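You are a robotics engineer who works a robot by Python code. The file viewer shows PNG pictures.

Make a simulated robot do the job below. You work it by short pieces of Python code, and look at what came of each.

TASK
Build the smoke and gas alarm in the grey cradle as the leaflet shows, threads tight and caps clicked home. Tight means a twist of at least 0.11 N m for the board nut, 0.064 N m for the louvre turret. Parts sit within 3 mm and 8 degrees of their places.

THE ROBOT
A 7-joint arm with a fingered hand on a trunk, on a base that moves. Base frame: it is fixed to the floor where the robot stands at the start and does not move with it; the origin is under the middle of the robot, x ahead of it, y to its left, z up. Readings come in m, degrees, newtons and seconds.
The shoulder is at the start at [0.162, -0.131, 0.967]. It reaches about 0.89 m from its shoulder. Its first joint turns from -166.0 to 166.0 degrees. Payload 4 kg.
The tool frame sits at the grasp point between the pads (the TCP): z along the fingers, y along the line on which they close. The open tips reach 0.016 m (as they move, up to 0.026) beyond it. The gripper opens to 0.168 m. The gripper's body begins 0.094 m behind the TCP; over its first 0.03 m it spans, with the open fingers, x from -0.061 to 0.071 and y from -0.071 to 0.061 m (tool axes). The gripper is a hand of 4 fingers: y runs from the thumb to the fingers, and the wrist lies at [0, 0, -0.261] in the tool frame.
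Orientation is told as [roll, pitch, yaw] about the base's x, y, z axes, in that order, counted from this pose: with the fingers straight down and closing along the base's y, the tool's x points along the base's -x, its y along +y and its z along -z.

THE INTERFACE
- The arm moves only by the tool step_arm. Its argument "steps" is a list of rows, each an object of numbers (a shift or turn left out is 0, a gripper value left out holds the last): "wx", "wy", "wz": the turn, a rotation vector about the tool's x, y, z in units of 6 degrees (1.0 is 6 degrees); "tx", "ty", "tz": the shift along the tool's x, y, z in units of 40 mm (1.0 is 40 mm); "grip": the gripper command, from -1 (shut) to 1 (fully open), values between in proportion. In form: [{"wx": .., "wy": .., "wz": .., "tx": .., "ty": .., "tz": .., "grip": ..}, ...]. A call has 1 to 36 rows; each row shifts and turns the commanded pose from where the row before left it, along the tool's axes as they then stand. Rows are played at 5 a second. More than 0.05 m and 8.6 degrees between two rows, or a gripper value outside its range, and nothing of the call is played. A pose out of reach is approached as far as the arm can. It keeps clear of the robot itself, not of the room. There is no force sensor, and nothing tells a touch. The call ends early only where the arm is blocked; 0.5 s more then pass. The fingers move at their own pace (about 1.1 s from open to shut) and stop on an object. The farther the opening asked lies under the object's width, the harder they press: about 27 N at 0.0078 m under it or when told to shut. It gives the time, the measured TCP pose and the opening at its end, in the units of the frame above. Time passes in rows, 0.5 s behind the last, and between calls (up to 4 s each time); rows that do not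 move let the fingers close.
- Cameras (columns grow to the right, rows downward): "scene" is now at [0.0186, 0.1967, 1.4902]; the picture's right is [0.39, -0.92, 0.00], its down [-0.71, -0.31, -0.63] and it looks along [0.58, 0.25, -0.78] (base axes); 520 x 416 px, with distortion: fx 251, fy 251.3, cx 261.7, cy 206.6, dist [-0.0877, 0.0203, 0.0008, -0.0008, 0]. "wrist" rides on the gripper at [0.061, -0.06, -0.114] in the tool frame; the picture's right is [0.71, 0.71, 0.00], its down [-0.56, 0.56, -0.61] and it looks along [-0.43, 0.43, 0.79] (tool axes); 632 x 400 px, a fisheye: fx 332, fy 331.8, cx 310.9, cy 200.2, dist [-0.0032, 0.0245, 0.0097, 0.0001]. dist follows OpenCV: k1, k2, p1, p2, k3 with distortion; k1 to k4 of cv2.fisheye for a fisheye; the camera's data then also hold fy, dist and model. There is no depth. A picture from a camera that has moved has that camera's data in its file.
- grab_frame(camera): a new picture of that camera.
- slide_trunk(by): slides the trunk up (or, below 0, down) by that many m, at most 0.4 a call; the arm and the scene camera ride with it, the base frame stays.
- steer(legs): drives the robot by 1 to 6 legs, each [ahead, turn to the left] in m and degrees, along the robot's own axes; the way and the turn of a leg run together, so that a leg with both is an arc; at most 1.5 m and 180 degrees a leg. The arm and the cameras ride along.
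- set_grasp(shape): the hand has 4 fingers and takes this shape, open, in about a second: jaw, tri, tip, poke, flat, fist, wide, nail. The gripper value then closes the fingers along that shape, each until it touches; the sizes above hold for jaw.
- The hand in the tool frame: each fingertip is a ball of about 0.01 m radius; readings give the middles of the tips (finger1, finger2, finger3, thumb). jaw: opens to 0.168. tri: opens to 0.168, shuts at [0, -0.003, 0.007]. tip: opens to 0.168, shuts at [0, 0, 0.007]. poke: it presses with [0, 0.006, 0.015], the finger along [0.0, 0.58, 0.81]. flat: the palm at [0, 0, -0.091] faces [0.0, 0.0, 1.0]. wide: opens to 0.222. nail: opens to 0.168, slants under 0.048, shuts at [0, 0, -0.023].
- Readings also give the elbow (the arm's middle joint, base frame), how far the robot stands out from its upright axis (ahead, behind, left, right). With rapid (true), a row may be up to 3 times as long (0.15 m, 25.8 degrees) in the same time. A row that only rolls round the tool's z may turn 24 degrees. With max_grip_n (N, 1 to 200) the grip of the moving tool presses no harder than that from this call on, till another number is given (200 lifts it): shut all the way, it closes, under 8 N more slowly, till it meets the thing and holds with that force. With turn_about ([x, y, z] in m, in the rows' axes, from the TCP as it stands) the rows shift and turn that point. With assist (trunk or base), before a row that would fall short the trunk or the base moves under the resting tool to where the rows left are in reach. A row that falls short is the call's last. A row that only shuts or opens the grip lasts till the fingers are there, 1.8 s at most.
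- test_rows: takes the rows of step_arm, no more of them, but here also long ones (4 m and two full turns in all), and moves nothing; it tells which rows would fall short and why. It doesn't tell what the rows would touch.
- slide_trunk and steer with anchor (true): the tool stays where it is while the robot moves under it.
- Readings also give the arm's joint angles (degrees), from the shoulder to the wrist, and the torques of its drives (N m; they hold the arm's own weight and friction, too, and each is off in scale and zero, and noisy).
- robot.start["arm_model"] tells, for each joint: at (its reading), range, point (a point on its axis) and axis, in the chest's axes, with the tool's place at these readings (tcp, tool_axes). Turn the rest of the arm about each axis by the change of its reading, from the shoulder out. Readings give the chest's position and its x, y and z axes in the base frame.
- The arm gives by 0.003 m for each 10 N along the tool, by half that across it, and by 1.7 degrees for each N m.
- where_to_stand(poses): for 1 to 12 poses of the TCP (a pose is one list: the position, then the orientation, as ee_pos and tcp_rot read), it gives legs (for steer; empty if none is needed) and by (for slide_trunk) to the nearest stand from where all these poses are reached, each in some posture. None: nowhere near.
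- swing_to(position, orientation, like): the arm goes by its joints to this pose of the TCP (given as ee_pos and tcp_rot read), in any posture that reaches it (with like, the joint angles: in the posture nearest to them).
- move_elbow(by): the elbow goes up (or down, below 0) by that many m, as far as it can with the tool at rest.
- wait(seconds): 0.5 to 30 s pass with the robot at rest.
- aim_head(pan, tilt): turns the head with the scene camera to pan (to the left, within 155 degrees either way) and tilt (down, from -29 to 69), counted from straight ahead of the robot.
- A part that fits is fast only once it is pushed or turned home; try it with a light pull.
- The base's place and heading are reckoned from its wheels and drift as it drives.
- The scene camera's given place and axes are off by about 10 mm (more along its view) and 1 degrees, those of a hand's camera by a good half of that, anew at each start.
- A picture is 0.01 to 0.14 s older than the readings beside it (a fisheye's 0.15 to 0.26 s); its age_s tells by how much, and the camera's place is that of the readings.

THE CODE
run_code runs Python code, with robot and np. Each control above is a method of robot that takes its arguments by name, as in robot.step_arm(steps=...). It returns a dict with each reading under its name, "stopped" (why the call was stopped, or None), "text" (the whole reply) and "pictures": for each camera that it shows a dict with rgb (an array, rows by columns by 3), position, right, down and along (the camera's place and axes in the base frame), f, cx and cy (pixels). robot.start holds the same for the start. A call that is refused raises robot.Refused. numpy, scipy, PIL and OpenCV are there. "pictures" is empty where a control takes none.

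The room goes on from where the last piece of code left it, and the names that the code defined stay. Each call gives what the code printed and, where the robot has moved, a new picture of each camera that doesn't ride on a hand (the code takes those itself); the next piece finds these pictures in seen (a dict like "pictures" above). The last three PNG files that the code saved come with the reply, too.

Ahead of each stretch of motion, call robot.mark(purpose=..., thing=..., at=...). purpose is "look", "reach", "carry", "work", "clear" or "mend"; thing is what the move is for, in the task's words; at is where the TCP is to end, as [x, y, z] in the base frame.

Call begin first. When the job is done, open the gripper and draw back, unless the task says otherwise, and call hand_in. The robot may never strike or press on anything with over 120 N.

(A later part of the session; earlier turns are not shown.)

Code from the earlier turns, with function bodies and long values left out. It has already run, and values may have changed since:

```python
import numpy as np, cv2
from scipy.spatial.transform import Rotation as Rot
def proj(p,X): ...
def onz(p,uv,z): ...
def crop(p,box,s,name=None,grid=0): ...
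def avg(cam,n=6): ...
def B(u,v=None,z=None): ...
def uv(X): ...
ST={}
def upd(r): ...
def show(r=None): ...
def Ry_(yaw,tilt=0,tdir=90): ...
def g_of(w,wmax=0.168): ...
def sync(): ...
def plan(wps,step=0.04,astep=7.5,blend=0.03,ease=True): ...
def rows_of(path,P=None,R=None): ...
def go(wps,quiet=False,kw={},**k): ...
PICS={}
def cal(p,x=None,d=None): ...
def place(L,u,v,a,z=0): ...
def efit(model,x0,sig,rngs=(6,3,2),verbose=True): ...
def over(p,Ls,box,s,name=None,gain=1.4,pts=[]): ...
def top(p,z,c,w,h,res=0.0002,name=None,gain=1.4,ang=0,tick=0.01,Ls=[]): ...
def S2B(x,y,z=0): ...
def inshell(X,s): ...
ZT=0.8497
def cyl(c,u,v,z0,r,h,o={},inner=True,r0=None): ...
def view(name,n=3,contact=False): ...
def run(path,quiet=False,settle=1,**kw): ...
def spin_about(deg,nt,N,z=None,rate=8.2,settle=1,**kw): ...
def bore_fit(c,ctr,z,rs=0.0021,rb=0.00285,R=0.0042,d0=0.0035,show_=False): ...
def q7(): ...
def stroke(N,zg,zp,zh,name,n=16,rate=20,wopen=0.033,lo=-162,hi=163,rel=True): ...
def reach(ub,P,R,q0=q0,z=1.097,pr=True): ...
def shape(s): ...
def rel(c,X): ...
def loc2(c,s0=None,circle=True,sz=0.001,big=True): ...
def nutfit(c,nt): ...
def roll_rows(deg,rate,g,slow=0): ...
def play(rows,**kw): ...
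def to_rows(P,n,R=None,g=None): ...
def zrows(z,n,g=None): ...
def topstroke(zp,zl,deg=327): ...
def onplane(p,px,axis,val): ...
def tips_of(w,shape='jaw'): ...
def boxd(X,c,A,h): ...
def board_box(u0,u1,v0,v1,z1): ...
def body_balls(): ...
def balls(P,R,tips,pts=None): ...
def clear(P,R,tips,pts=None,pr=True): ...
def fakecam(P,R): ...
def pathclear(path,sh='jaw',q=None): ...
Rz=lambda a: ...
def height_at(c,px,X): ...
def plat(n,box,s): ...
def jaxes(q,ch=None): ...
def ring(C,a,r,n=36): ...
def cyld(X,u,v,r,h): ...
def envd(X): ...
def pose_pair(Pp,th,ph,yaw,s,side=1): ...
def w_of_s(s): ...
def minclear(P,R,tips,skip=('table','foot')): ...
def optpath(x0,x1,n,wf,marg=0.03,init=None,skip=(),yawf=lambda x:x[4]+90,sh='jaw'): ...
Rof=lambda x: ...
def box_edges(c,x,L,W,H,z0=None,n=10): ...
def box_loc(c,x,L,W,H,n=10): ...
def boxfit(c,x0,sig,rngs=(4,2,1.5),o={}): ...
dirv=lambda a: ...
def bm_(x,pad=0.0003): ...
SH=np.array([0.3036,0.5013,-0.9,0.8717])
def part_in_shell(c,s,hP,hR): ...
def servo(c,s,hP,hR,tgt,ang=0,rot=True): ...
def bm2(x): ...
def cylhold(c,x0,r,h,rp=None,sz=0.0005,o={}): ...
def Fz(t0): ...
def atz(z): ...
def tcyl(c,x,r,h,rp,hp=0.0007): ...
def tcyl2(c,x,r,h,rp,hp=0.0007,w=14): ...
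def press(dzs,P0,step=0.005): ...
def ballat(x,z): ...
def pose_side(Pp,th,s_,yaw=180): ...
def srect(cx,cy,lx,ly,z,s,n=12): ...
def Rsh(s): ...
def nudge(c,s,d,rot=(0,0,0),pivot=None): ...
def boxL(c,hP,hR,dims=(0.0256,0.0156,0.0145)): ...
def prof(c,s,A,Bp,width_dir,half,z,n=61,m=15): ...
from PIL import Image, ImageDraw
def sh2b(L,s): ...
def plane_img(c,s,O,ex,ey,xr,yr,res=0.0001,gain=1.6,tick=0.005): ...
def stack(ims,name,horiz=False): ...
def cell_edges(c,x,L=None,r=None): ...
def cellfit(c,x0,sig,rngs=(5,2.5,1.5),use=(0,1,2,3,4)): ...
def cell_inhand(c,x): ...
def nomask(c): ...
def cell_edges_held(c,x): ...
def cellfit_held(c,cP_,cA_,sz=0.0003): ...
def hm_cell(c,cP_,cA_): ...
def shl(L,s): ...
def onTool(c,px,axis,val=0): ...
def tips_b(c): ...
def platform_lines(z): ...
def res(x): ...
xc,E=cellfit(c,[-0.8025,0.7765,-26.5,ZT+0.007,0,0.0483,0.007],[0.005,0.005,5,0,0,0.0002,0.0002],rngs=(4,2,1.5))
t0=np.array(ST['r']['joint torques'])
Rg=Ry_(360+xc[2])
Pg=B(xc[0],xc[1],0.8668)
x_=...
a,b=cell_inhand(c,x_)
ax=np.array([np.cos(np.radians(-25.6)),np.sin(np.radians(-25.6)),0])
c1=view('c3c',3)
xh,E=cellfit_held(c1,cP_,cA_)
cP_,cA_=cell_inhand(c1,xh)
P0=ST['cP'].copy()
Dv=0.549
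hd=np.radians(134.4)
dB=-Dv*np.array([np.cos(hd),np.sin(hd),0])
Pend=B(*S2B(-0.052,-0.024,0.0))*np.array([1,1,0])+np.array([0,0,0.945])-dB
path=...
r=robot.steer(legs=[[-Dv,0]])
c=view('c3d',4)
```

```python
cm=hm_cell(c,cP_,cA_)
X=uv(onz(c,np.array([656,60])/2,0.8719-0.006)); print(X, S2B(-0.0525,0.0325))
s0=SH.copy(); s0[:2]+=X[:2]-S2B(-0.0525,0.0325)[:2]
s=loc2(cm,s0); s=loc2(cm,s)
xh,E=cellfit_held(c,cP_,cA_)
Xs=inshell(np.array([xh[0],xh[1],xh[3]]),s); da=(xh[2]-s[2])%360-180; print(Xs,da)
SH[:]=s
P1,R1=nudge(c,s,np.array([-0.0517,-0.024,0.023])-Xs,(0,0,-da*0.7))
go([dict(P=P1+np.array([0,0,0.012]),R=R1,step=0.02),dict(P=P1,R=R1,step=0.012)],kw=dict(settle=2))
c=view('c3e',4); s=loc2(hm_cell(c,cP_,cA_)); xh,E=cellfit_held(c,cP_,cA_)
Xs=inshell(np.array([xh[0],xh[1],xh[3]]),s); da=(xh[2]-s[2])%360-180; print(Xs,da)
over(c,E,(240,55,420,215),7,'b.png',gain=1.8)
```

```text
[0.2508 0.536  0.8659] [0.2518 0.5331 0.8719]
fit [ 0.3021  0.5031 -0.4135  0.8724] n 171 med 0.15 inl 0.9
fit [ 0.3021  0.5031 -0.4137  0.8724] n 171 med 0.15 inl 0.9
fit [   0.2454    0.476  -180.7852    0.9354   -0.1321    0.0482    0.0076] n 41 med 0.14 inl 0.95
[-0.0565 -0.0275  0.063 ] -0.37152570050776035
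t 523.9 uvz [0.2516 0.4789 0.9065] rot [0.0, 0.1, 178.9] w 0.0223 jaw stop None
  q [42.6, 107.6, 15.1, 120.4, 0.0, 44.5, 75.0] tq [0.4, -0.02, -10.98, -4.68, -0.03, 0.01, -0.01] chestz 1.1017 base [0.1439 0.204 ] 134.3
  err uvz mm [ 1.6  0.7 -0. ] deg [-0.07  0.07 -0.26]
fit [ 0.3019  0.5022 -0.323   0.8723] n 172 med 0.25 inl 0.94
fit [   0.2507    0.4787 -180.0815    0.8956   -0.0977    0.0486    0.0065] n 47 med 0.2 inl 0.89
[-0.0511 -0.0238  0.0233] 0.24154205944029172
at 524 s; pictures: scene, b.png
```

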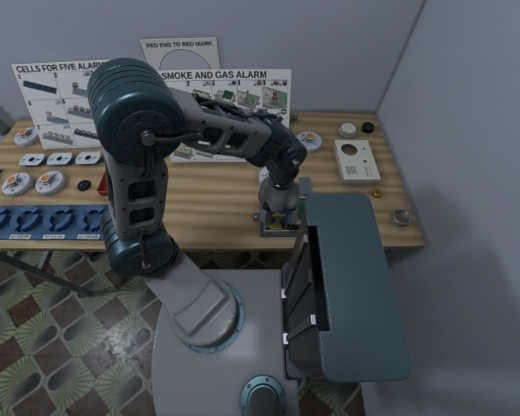

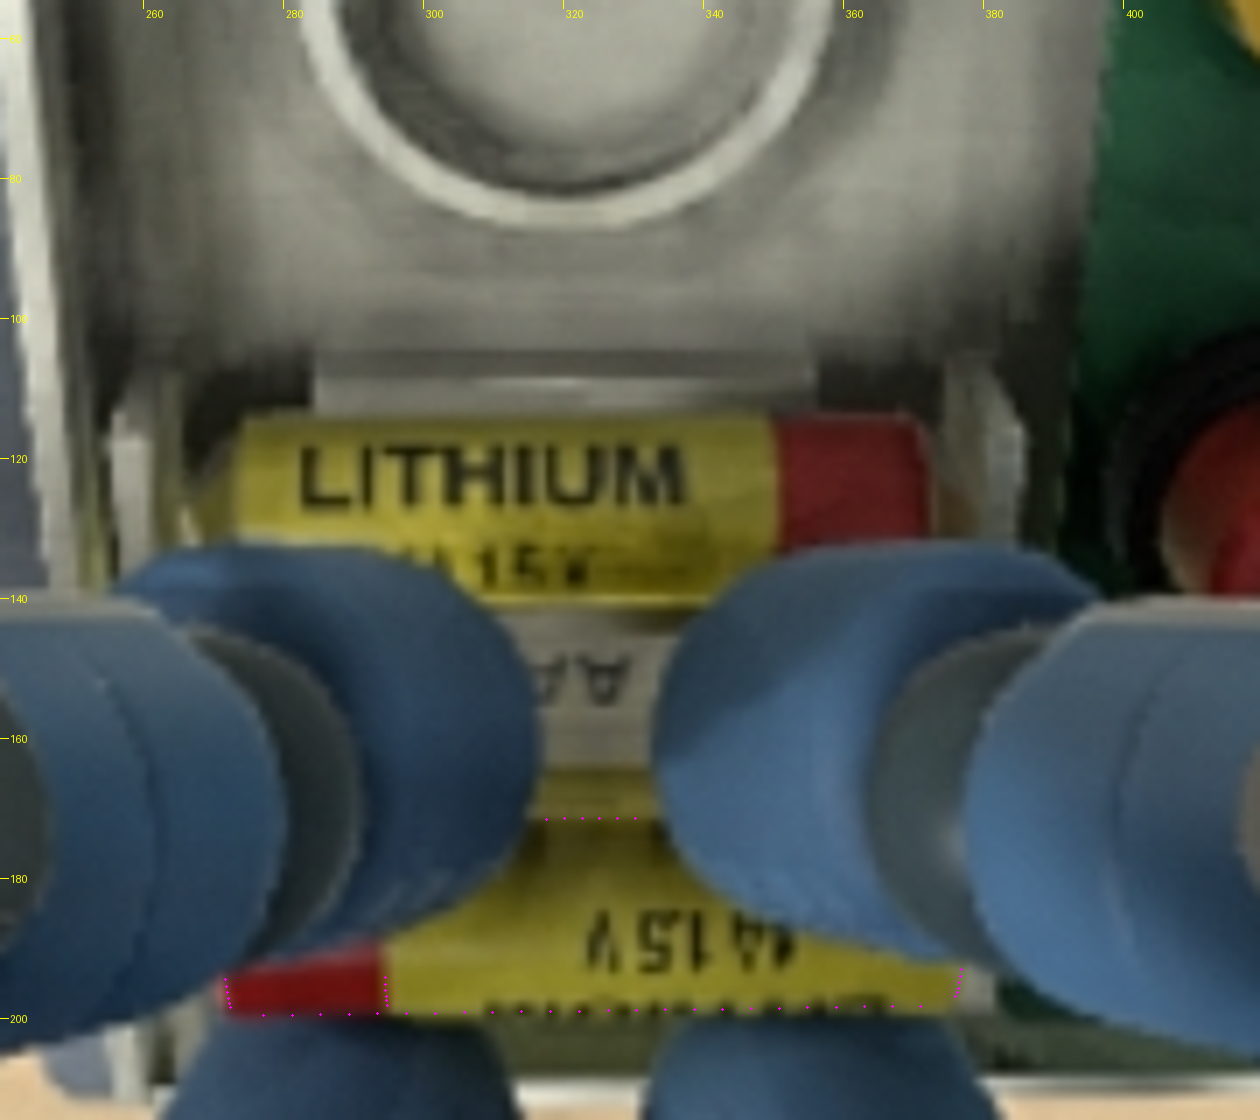

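```python
t0=np.array(ST['r']['joint torques'])
P1,R1=nudge(c,s,(-0.0006,-0.0003,-0.0125),(0,0,0.3))
go([dict(P=P1,R=R1,step=0.005)],kw=dict(settle=2))
print(Fz(t0),ST['r']['fingertips'])
c=view('c3f',3,contact=True)
s=loc2(hm_cell(c,cP_,cA_)); xh,E=cellfit_held(c,cP_,cA_)
print(inshell(np.array([xh[0],xh[1],xh[3]]),s), xh[2]-s[2])
crop(c,(200,60,440,260),5,'a.png')
```

```text
t 525.8 uvz [0.249  0.4781 0.8938] rot [0.1, 0.0, 179.4] w 0.0228 jaw stop None
  q [42.3, 107.8, 16.6, 121.3, 0.0, 42.0, 74.6] tq [0.14, -0.08, -11.45, -4.54, 0.0, 0.03, 0.01] chestz 1.1017 base [0.1439 0.204 ] 134.3
  err uvz mm [-0.4  0.3 -0.2] deg [-0.21  0.07 -0.06]
[ 0.3  0.2 -0.8] [[0.0188, 0.0004, 0.0058], [-0.0003, 0.0191, 0.0065], [-0.0198, 0.0007, 0.0061], [0.0003, -0.0194, 0.006]]
fit [ 0.3013  0.502  -0.3075  0.8718] n 160 med 0.19 inl 0.8
fit [   0.2494    0.4781 -180.2774    0.883    -0.028     0.0493    0.007 ] n 48 med 0.21 inl 0.81
[-0.0517 -0.0242  0.0112] -179.96991468819692
at 526 s; pictures: scene, a.png
```

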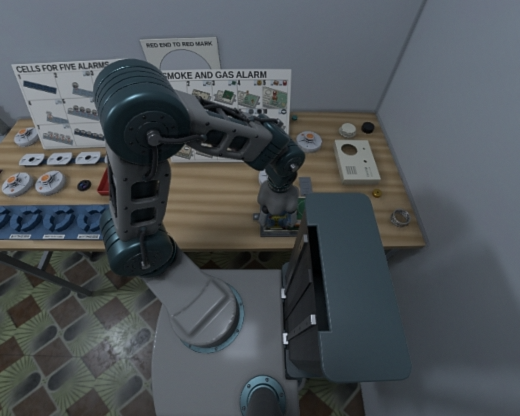

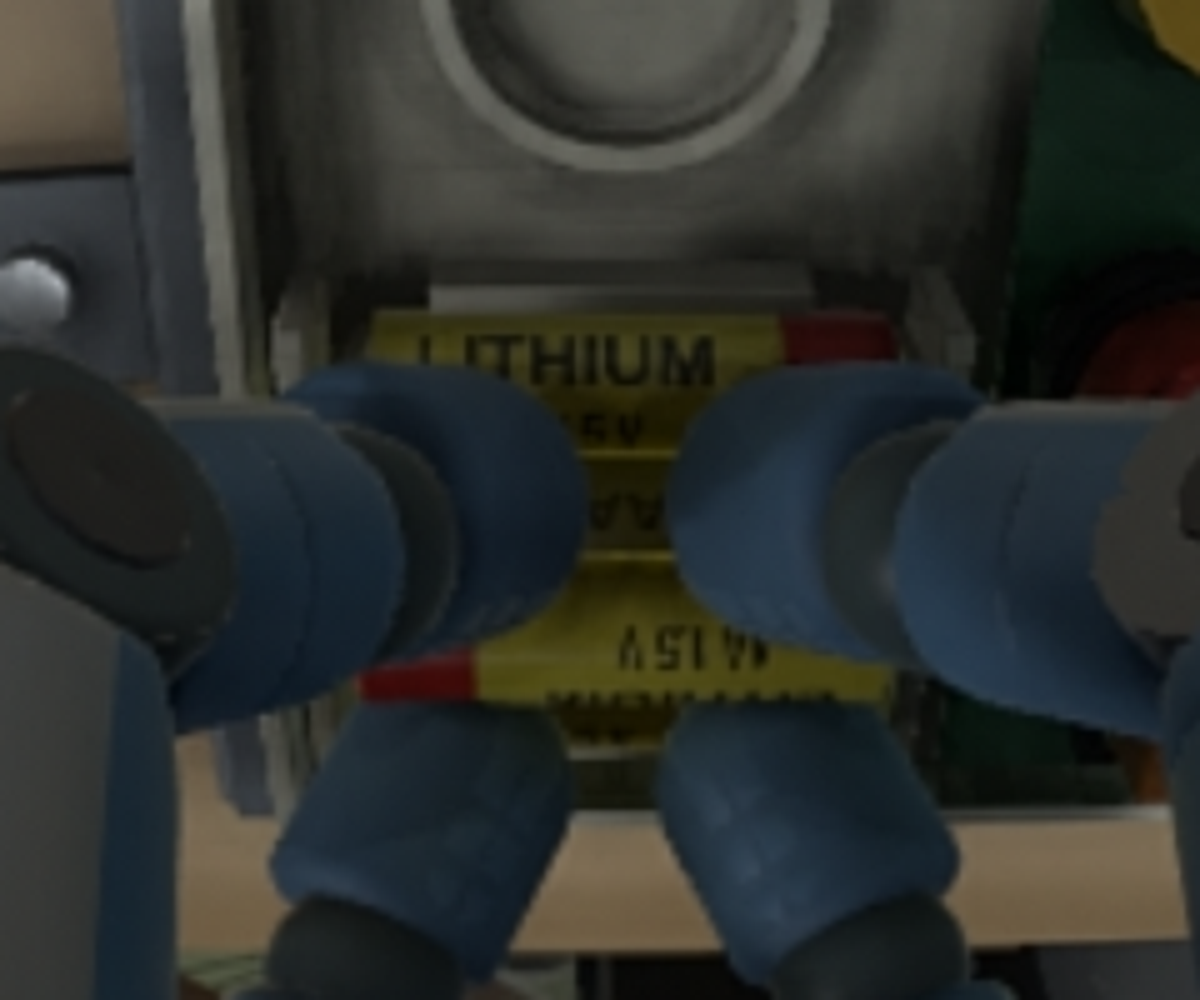

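```python
P0=ST['cP'].copy()
robot.mark(purpose="work",thing="AA cell",at=[float(a) for a in P0+np.array([0,0,0.0])])
go([dict(P=P0+np.array([0,0,-0.0012]))],kw=dict(settle=0),quiet=True)
play([dict(grip=g_of(0.033)),dict()],max_grip_n=200)
go([dict(P=P0+B(0,0,0.012),step=0.01)],kw=dict(settle=2),quiet=True)
c=view('c3g',4); s=loc2(c); crop(c,(200,60,440,260),5,'a.png'); print(inshell(uv(c['tP']),s))
C=place(np.array([[-0.0522,-0.024,0.005]]),*s)[0]
xs,E=cellfit(c,[C[0],C[1],179.6,C[2],0,0.0483,0.007],[0.003,0.0005,0.5,0.005,5,0.0003,0.0002],rngs=(5,3,2))
print(inshell(np.array([xs[0],xs[1],xs[3]]),s))
```

```text
err uvz mm [0.6 0.3 0.4] deg [-0.14  0.   -0.06]
t 528.3 q7 74.5 P [0.2503 0.4783 0.8933] err [0.9 0.4 0.5] tq [0.0, 0.1, -10.59, -3.36, -0.09, 0.0, -0.02] tips [[24, 0, 6], [0, 24, 6], [-25, 0, 4], [-1, -23, 6]]
  err uvz mm [-0.  -0.2 -1.1] deg [-0.14  0.   -0.06]
fit [ 0.3016  0.5033 -0.3635  0.8728] n 152 med 0.19 inl 0.87
[-0.0524 -0.0252  0.0328]
fit [  0.2494   0.4798 179.6213   0.8718   2.4299   0.0483   0.0072] n 15 med 0.18 inl 0.93
[-0.052  -0.0238 -0.001 ]
at 530 s; pictures: scene, a.png
```

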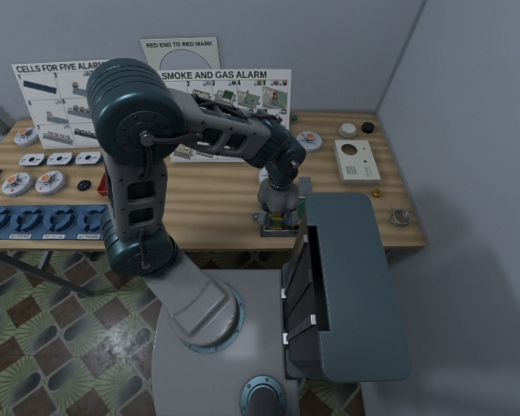

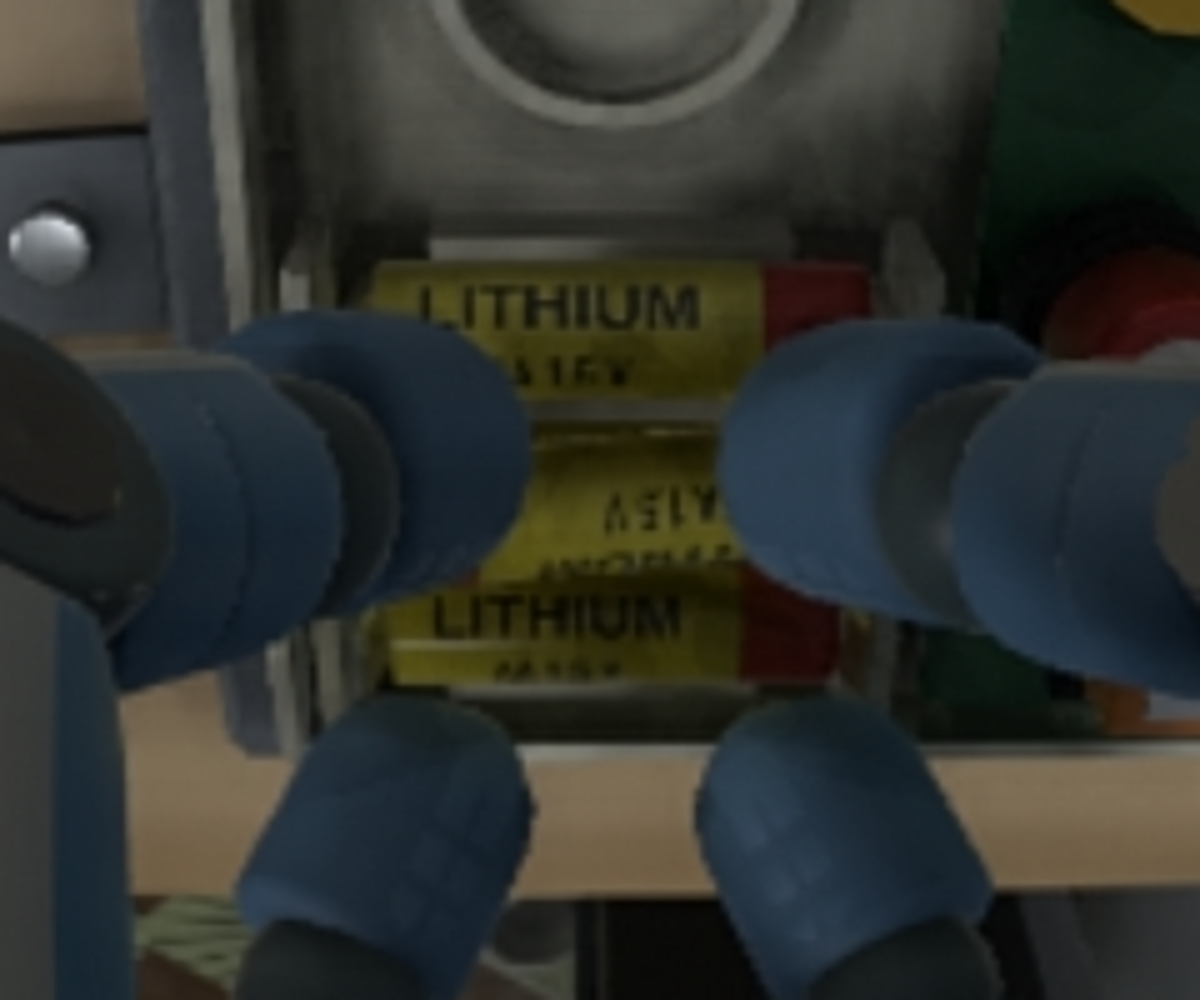

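```python
def axis_z(c,s,px,y=-0.024,r=0.007):
    o=inshell(uv(np.array(c['position'])),s); X=inshell(uv(onz(c,np.array(px,float),s[3])),s); d=X-o
    # line in yz plane; find z of axis at y so that distance = r (axis on the near/lower side)
    n=np.array([d[2],-d[1]]); n/=np.linalg.norm(n)
    zs=[(sg*r+n@o[1:]-n[0]*y)/n[1] for sg in(1,-1)]
    t=(min(zs)+r*0.55-o[2])/d[2]
    return round(o[0]+t*d[0],4),np.round(zs,4)
for q in [(478,586),(600,577),(740,567)]: print(axis_z(c,s,(200+q[0]/5,60+q[1]/5)))
print('cell1',axis_z(c,s,(200+620/5,60+398/5),-0.006),'cell2',axis_z(c,s,(200+600/5,60+683/5),-0.042))
q=dict(c); q['rgb']=np.clip(c['rgb']*3,0,255); crop(q,(250,130,390,215),9,'a.png',grid=10)
```

```text
(np.float64(-0.0656), array([0.0299, 0.0047]))
(np.float64(-0.0531), array([0.0286, 0.0031]))
(np.float64(-0.0383), array([0.0269, 0.0013]))
cell1 (np.float64(-0.0511), array([ 0.0283, -0.0023])) cell2 (np.float64(-0.0526), array([ 0.0207, -0.0025]))
at 530 s; pictures: a.png
```

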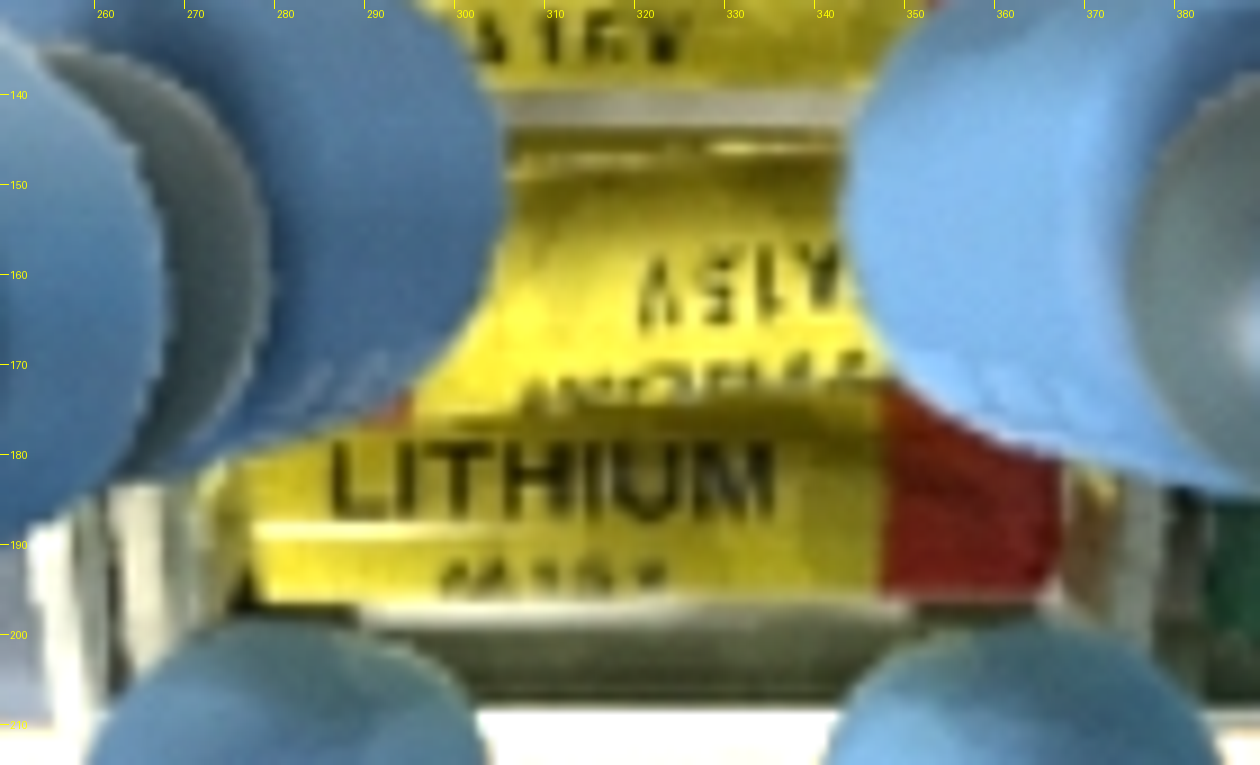

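```python
P1,_=nudge(c,s,(-0.0045,0.001,0.002))
go([dict(P=P1,g=-1)],kw=dict(settle=0,max_grip_n=200),quiet=True,ease=False)
play([dict(grip=-1)])
t0=np.array(ST['r']['joint torques'])
go([dict(P=P1+B(0.0005,0,-0.008),step=0.005),dict(P=P1+B(0.0025,0,-0.0205),step=0.004)],kw=dict(settle=1),quiet=True); print(Fz(t0),ST['r']['fingertips'])
c=view('c3h',3,contact=True); s=loc2(c); print(inshell(uv(c['tP']),s))
robot.mark(purpose="clear",thing="AA cell",at=[float(a) for a in P1+np.array([0,0,0.02])])
go([dict(P=P1+B(0.002,0,0.0),step=0.015),dict(P=P1+B(0.008,0.008,0.022),g=g_of(0.085))],kw=dict(settle=2),quiet=True)
c=view('c3i',5); s=loc2(c); crop(c,(200,20,440,220),5,'a.png')
for y_,a_ in ((-0.006,0),(-0.024,180),(-0.042,0)):
    C=place(np.array([[-0.052,y_,-0.002]]),*s)[0]
    xs,E=cellfit(c,[C[0],C[1],a_+s[2],C[2],0,0.0483,0.007],[0.003,0.0003,0.5,0.005,5,0.0003,0.0002],rngs=(3,2,1.5))
    print(inshell(np.array([xs[0],xs[1],xs[3]]),s))
```

```text
err uvz mm [ 0.3 -0.3 -1.4] deg [-0.21  0.07 -0.06]
t 531.1 q7 75.0 P [0.2454 0.4786 0.9066] err [ 0.4 -0.3 -1.4] tq [0.38, -0.06, -11.27, -4.47, 0.03, 0.0, 0.01] tips [[12, 1, 8], [0, 11, 9], [-12, 0, 10], [-1, -10, 9]]
  err uvz mm [-1.4  0.   7.1] deg [-0.07  0.5   0.04]
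[-4.  -1.3 20.4] [[0.0098, 0.0, 0.0069], [0.0001, 0.0081, 0.0061], [-0.0097, -0.0005, 0.0079], [-0.0003, -0.0078, 0.0066]]
fit [ 0.3003  0.5027 -0.3762  0.872 ] n 170 med 0.17 inl 0.85
[-0.0551 -0.0242  0.0228]
  err uvz mm [ 0.5 -0.7 -2.2] deg [-0.14  0.14 -0.06]
fit [ 0.301   0.5019 -0.4828  0.8724] n 144 med 0.26 inl 0.85
fit [ 0.2498  0.4966 -0.4226  0.8693  0.2013  0.0487  0.007 ] n 82 med 0.15 inl 0.96
[-0.0512 -0.0058 -0.0032]
fit [  0.2476   0.4784 179.3948   0.8719   0.2331   0.0481   0.0078] n 76 med 0.08 inl 0.97
[-0.0531 -0.0239 -0.0005]
fit [ 0.2494  0.4603 -0.4474  0.8713  0.3683  0.0483  0.0072] n 76 med 0.23 inl 0.99
[-0.0512 -0.042  -0.0011]
at 535 s; pictures: scene, a.png
```

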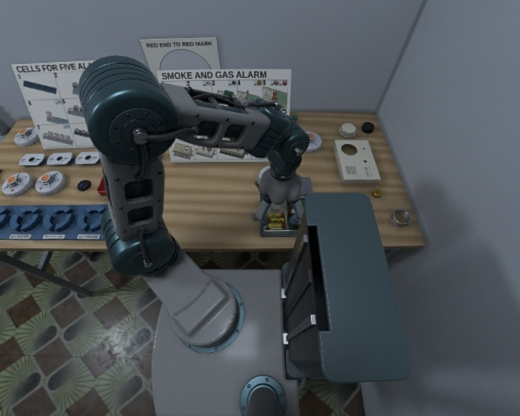

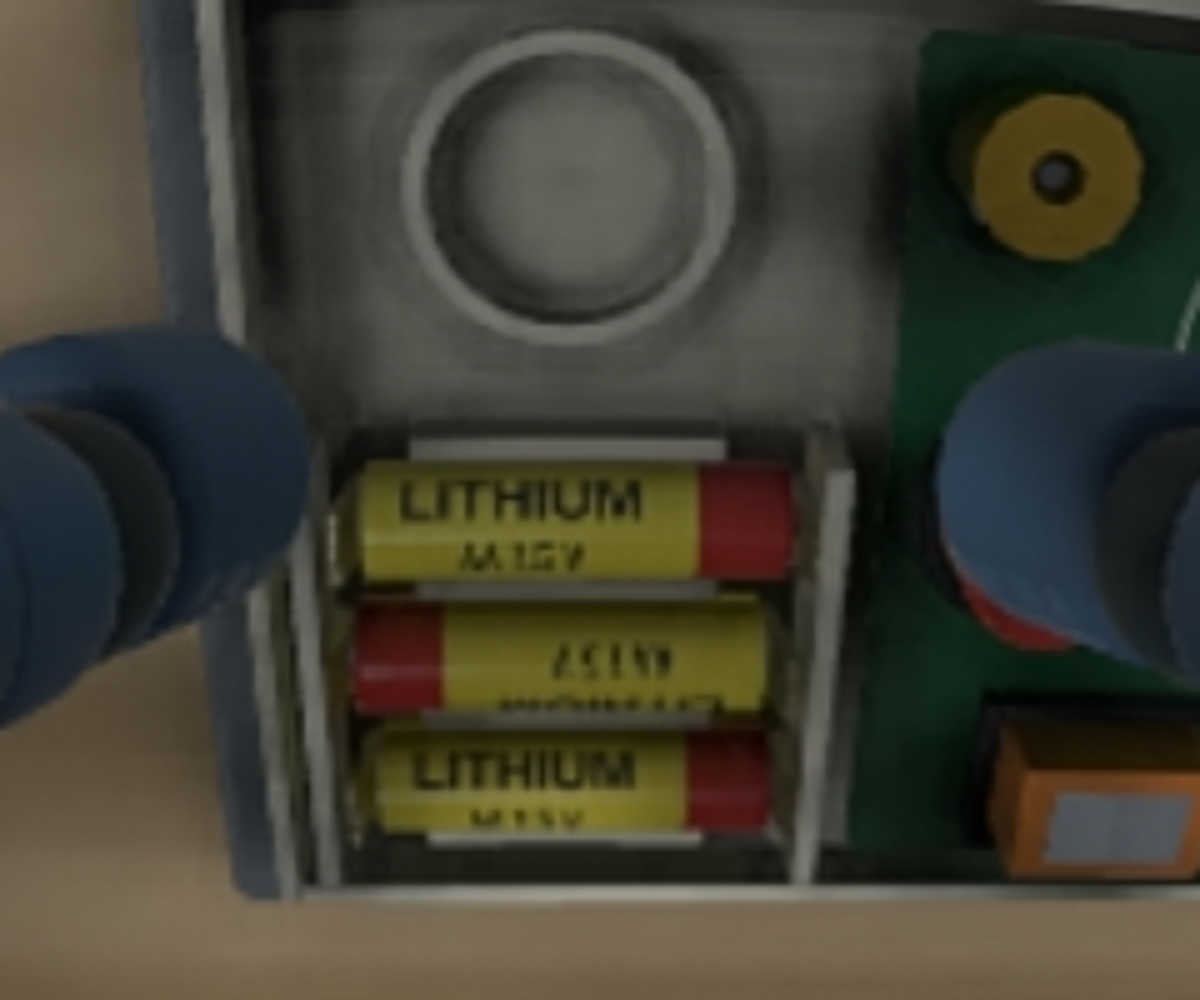

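```python
for y_,py in ((-0.006,580),(-0.024,712),(-0.042,831)): print(axis_z(c,s,(200+560/5,20+py/5),y_))
SH[:]=[0.3013,0.5024,-0.4,0.8722]
for nm in ('leaf1','leaf2'):
    p=PICS[nm]; print(nm,p['rgb'].shape,p.get('model'),uv(np.array(p['position'])))
crop(PICS['leaf1'],(0,0,632,400),2.4,'a.png'); crop(PICS['leaf2'],(0,0,632,400),2.4,'b.png')
sc=avg('scene',6); PICS['sc_r']=sc
top(sc,ZT+0.01,(0.53,0.70),0.42,0.6,res=0.0006,name='c.png',gain=1.2,tick=0.02)
```

```text
(np.float64(-0.0527), array([ 0.0288, -0.0024]))
(np.float64(-0.0527), array([ 0.0246, -0.0024]))
(np.float64(-0.0526), array([ 0.0215, -0.0027]))
leaf1 (400, 632, 3) fisheye [-0.0354  0.6073  1.1192]
leaf2 (400, 632, 3) fisheye [0.1659 0.6227 1.1112]
at 535 s; pictures: a.png, b.png, c.png
```

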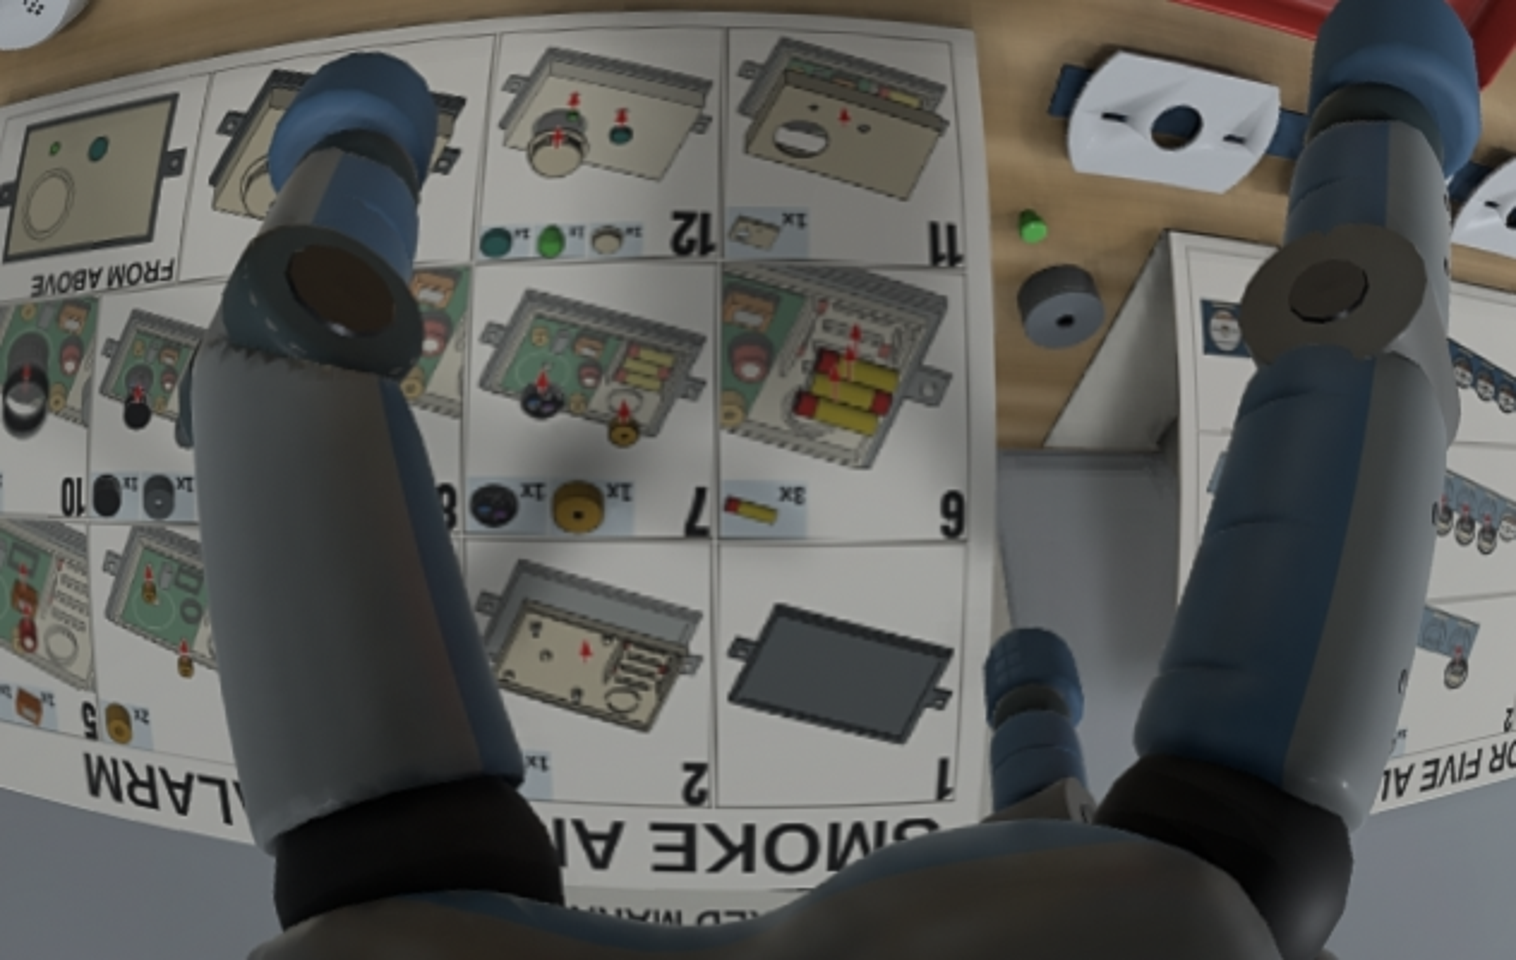

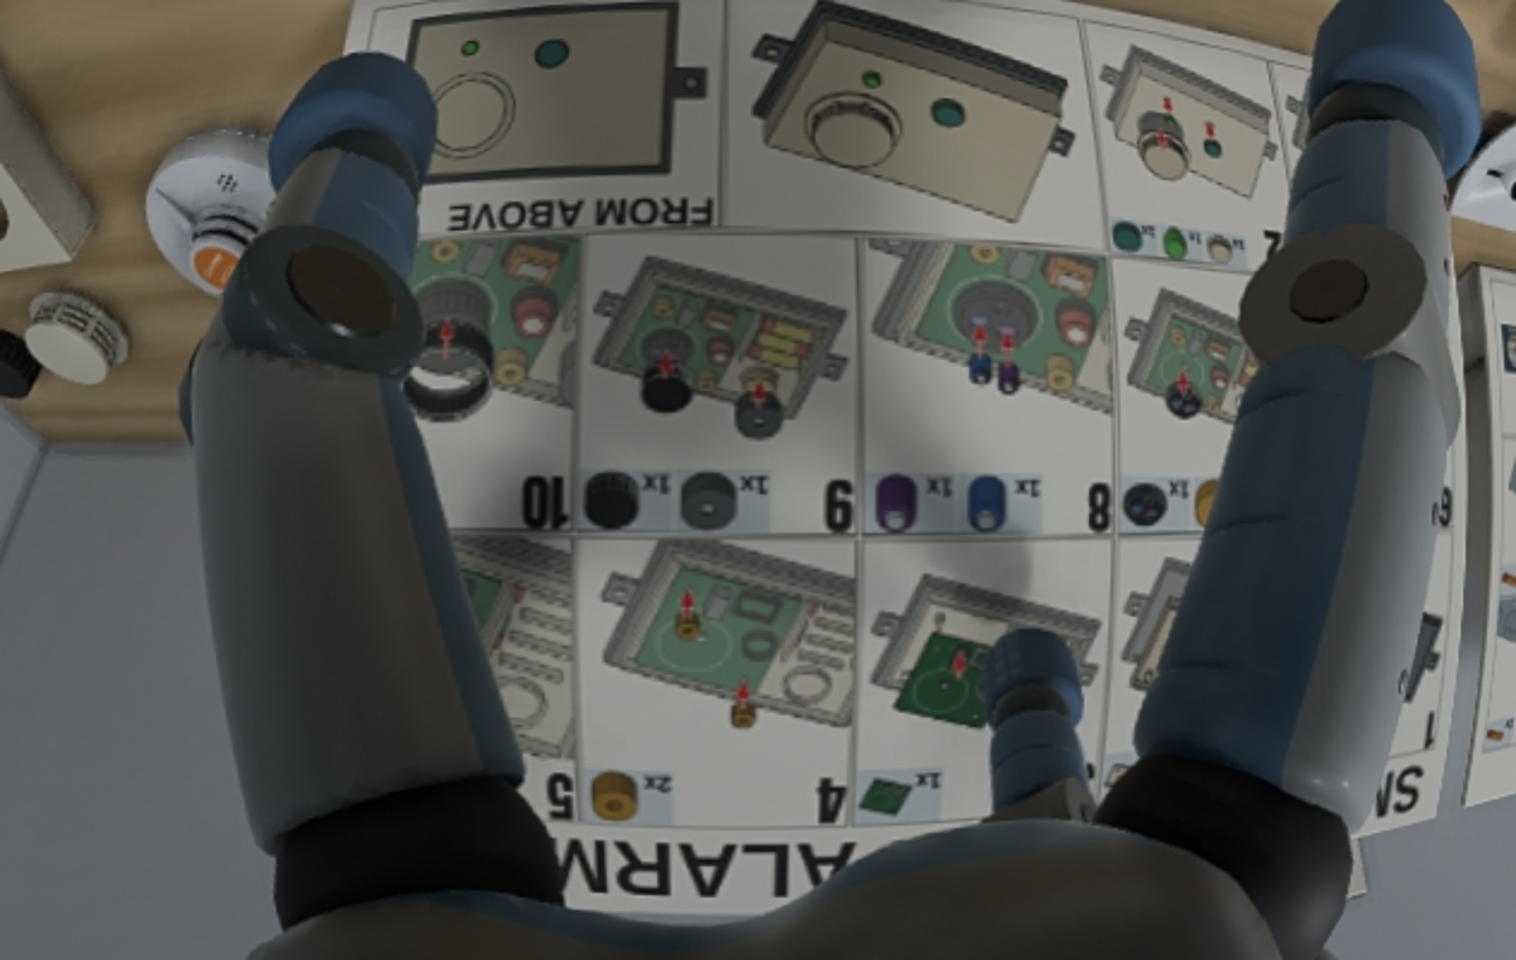

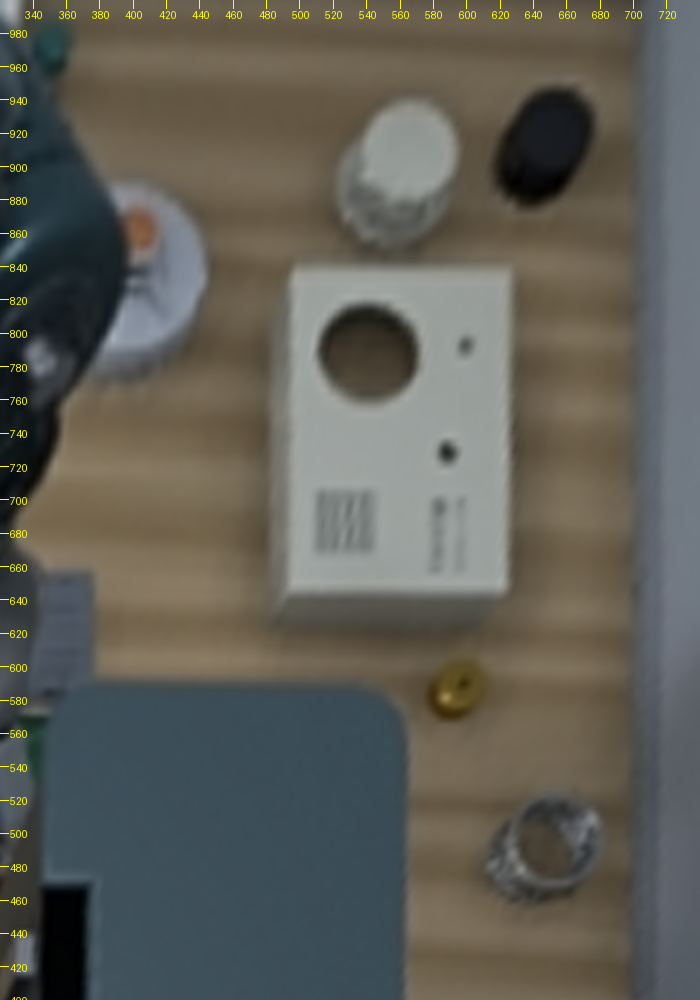

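```python
def ringfit(names,x0,sig,rngs=(4,2,1.5)):
    cs=[]
    for nm in names:
        p=cal(nm); cs.append((p,loc2(p,[0.3013,0.5024,-0.4,0.8722] if nm.startswith('c3') else [0.304,0.5003,-0.6,0.8718])))
    def m(x):
        o=[]
        for p,s_ in cs:
            for R_ in (x[3],x[4]):
                L=np.array([[x[0]+R_*np.cos(a),x[1]+R_*np.sin(a),x[2]] for a in np.linspace(0,2*np.pi,48,endpoint=False)])
                o.append((p,place(L,*s_),{}))
        return o
    x=efit(m,x0,sig,rngs=rngs); return x,m(x)
xr,M=ringfit(['c1h','c3i','c2n','w_bs2','c3e'],[-0.0525,0.0325,-0.004,0.0155,0.018],[0.002,0.002,0.003,0.001,0.001])
ims=[]
for i in (0,2):
    p=M[i][0]; q=np.array(proj(p,B(*M[i][1].mean(0)))).reshape(2).astype(int)
    over(p,[M[i][1],M[i+1][1]],(q[0]-45,q[1]-40,q[0]+45,q[1]+40),7,'t.png',gain=1.8); ims.append(Image.open('t.png').copy())
stack(ims,'b.png',True)
Ph=B(0.594,0.577,0.915)
path=plan([dict(P=B(0.33,0.51,0.945),R=Ry_(180)),dict(P=Ph+B(-0.03,-0.01,0.025),R=Ry_(180),g=g_of(0.05)),dict(P=Ph,R=Ry_(180),g=g_of(0.05),step=0.02)])
print(len(path)); print(robot.test_rows(steps=rows_of(path)[:36])['text'][:200]); pathclear(path)
```

```text
fit [ 0.3042  0.5001 -0.6815  0.8712] n 148 med 0.13 inl 0.98
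fit [ 0.301   0.5019 -0.4831  0.8724] n 144 med 0.26 inl 0.85
fit [ 0.3036  0.5003 -0.5814  0.872 ] n 148 med 0.07 inl 0.98
fit [ 0.3039  0.4998 -0.6247  0.8719] n 280 med 0.16 inl 0.96
fit [ 0.3019  0.5022 -0.3225  0.8723] n 172 med 0.25 inl 0.94
fit [-0.0521  0.0329 -0.0047  0.0156  0.0179] n 443 med 0.17 inl 0.99
13
every row is in reach
fingertips at the last pose, as now bent (base frame): [[0.879, -0.012, 0.906], [0.828, -0.064, 0.906], [0.776, -0.012, 0.906], [0.828, 0.04, 0.906]]
13 rows {'l1': (188.8, 'finger4', 4), 'l2': (525.0, 'finger4', 0), 'wall': (324.2, 'cam', 12), 'rwall': (50.8, 'finger1', 12), 'foot': (188.0, 'finger4', 4), 'rib': (204.7, 'finger4', 1), 'table': (46.5, 'finger1', 12), 'greycap': (498.5, 'finger4', 0), 'lens': (460.5, 'finger4', 0)} q end [101.  55.  55.  51.  -0.  74.  69.] 0.0
at 535 s; pictures: scene, t.png, b.png
```

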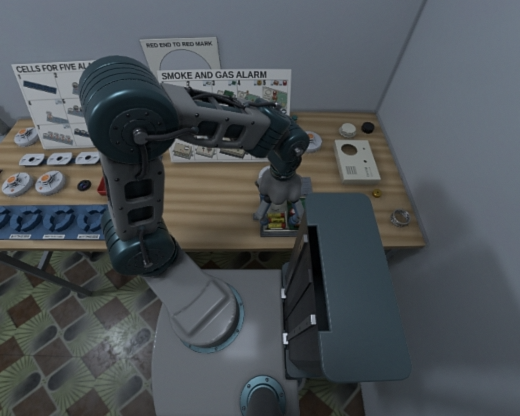

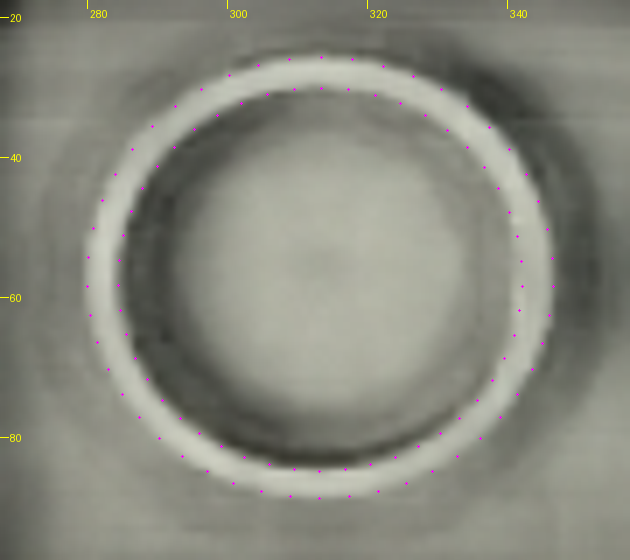

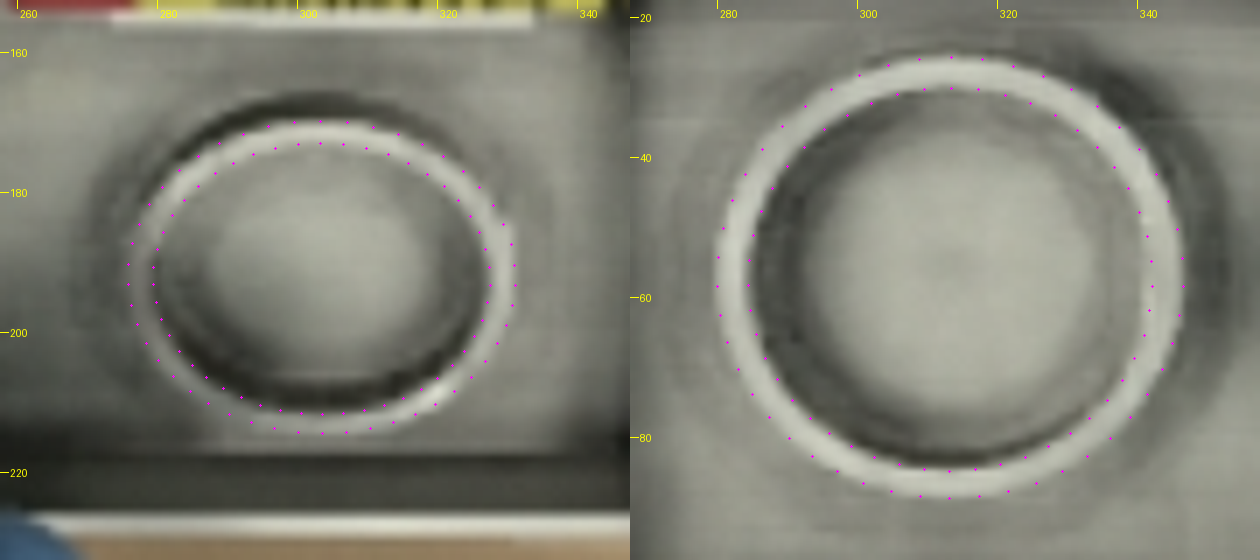

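```python
SR=(-0.0521,0.0329)
robot.mark(purpose="reach",thing="sounder",at=[float(a) for a in B(0.594,0.577,0.868)])
run(path,settle=2,max_grip_n=200)
c=view('s1',4); crop(c,(0,0,632,400),2,'a.png'); crop(c,(260,80,390,200),8,'b.png',grid=10)
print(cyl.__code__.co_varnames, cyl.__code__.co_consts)
```

```text
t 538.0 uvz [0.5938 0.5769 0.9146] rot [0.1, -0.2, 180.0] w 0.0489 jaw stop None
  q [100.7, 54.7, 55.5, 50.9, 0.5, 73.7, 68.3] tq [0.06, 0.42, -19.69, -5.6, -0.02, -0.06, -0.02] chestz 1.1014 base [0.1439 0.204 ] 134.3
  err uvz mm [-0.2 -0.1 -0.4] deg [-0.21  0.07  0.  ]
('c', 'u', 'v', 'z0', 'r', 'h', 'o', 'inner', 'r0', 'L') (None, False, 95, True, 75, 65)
at 538 s; pictures: scene, a.png, b.png
```

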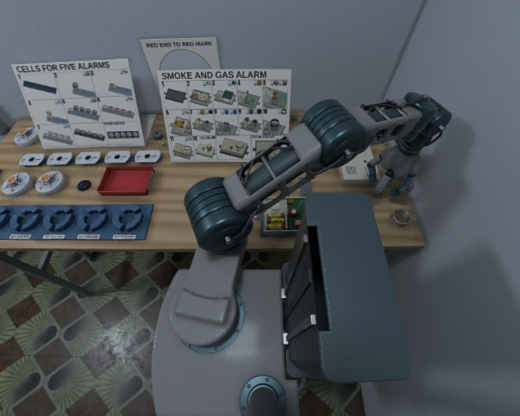

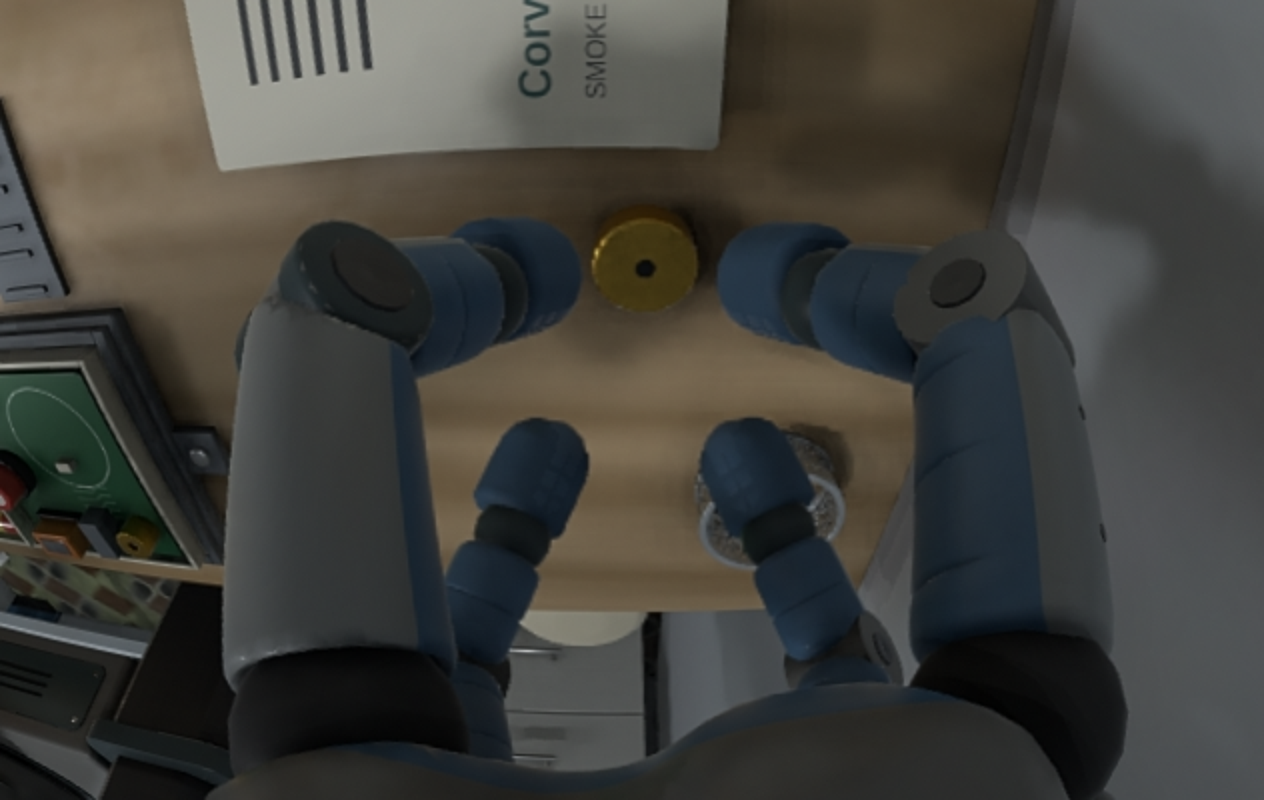

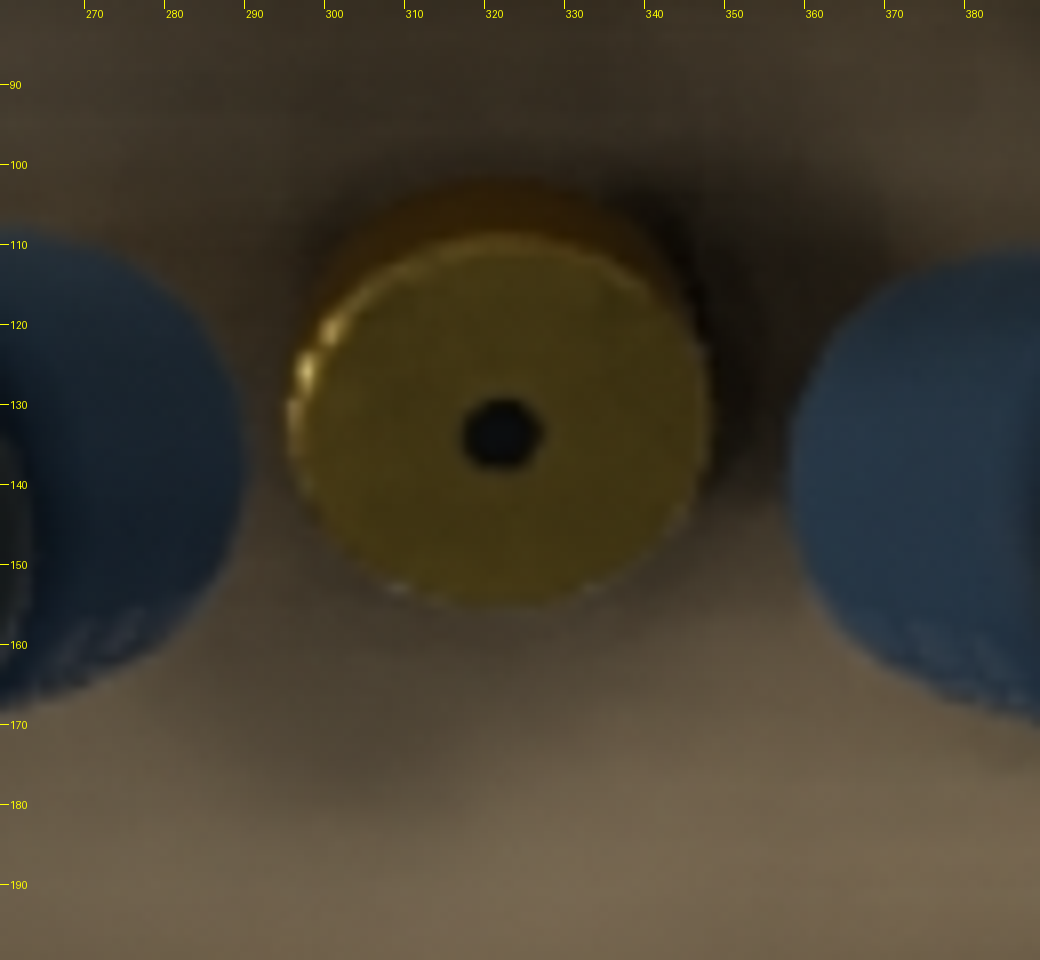

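```python
def cframe(c,C,tu=0,tv=0):
    Rm=Rot.from_euler('xy',[tu,tv],degrees=True).as_matrix(); n=Rm[:,2]
    d=uv(np.array(c['position']))-C; d=d-n*(d@n); D_=np.linalg.norm(d); e1=d/D_; return n,e1,np.cross(n,e1),D_
def carc(C,e1,e2,r,a0,a1,n=30): return np.array([C+r*(np.cos(a)*e1+np.sin(a)*e2) for a in np.radians(np.linspace(a0,a1,n))])
def cylE(c,x,extra=(),bottom=True,topc=True,sides=False):
    """x: u,v,z0,r,h[,tu,tv]; extra: (r,dz above top) circles"""
    C=np.array(x[:3],float); tu,tv=(x[5],x[6]) if len(x)>6 else (0,0)
    n,e1,e2,D_=cframe(c,C,tu,tv); r,h=x[3],x[4]; th=np.degrees(np.arccos(min(r/D_,0.99))); E=[]
    if topc: E.append(carc(C+n*h,e1,e2,r,0,354,60))
    if bottom: E.append(carc(C,e1,e2,r,-th*0.9,th*0.9,30))
    if sides:
        for sg in (1,-1):
            p=carc(C,e1,e2,r,sg*th,sg*th,1)[0]; E.append(np.array([p+n*t for t in np.linspace(0.15*h,0.85*h,8)]))
    for r2,dz in extra: E.append(carc(C+n*(h+dz),e1,e2,r2,0,345,24))
    return E
def cylfit(c,x0,sig,rngs=(4,2,1.5),**k):
    x=efit(lambda x:[(c,e_,{}) for e_ in cylE(c,x,**k)],x0,sig,rngs=rngs); return x,cylE(c,x,**k)
X=uv(onz(c,np.array([322.2,133.8]),ZT+0.010)); print(X)
xs,E=cylfit(c,[X[0],X[1],ZT,0.015,0.010],[0.005,0.005,0,0.002,0.004],extra=[(0.0028,0)])
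over(c,E,(280,90,365,170),10,'b.png',gain=2)
for z in (0.03,0.035,0.04):
    a,b=uv(onz(c,np.array([220,170])/2,ZT+z)),uv(onz(c,np.array([717,149])/2,ZT+z)); print(z,a,b,np.linalg.norm(a-b))
```

```text
[0.5947 0.5819 0.8597]
fit [0.5947 0.5832 0.8497 0.015  0.0116] n 100 med 0.23 inl 0.98
0.03 [0.4831 0.6256 0.8797] [0.6104 0.6237 0.8797] 0.12722446844438526
0.035 [0.4866 0.6269 0.8847] [0.6096 0.6251 0.8847] 0.12304601528638401
0.04 [0.49   0.6283 0.8897] [0.6088 0.6266 0.8897] 0.11886756212838305
at 538 s; pictures: b.png
```

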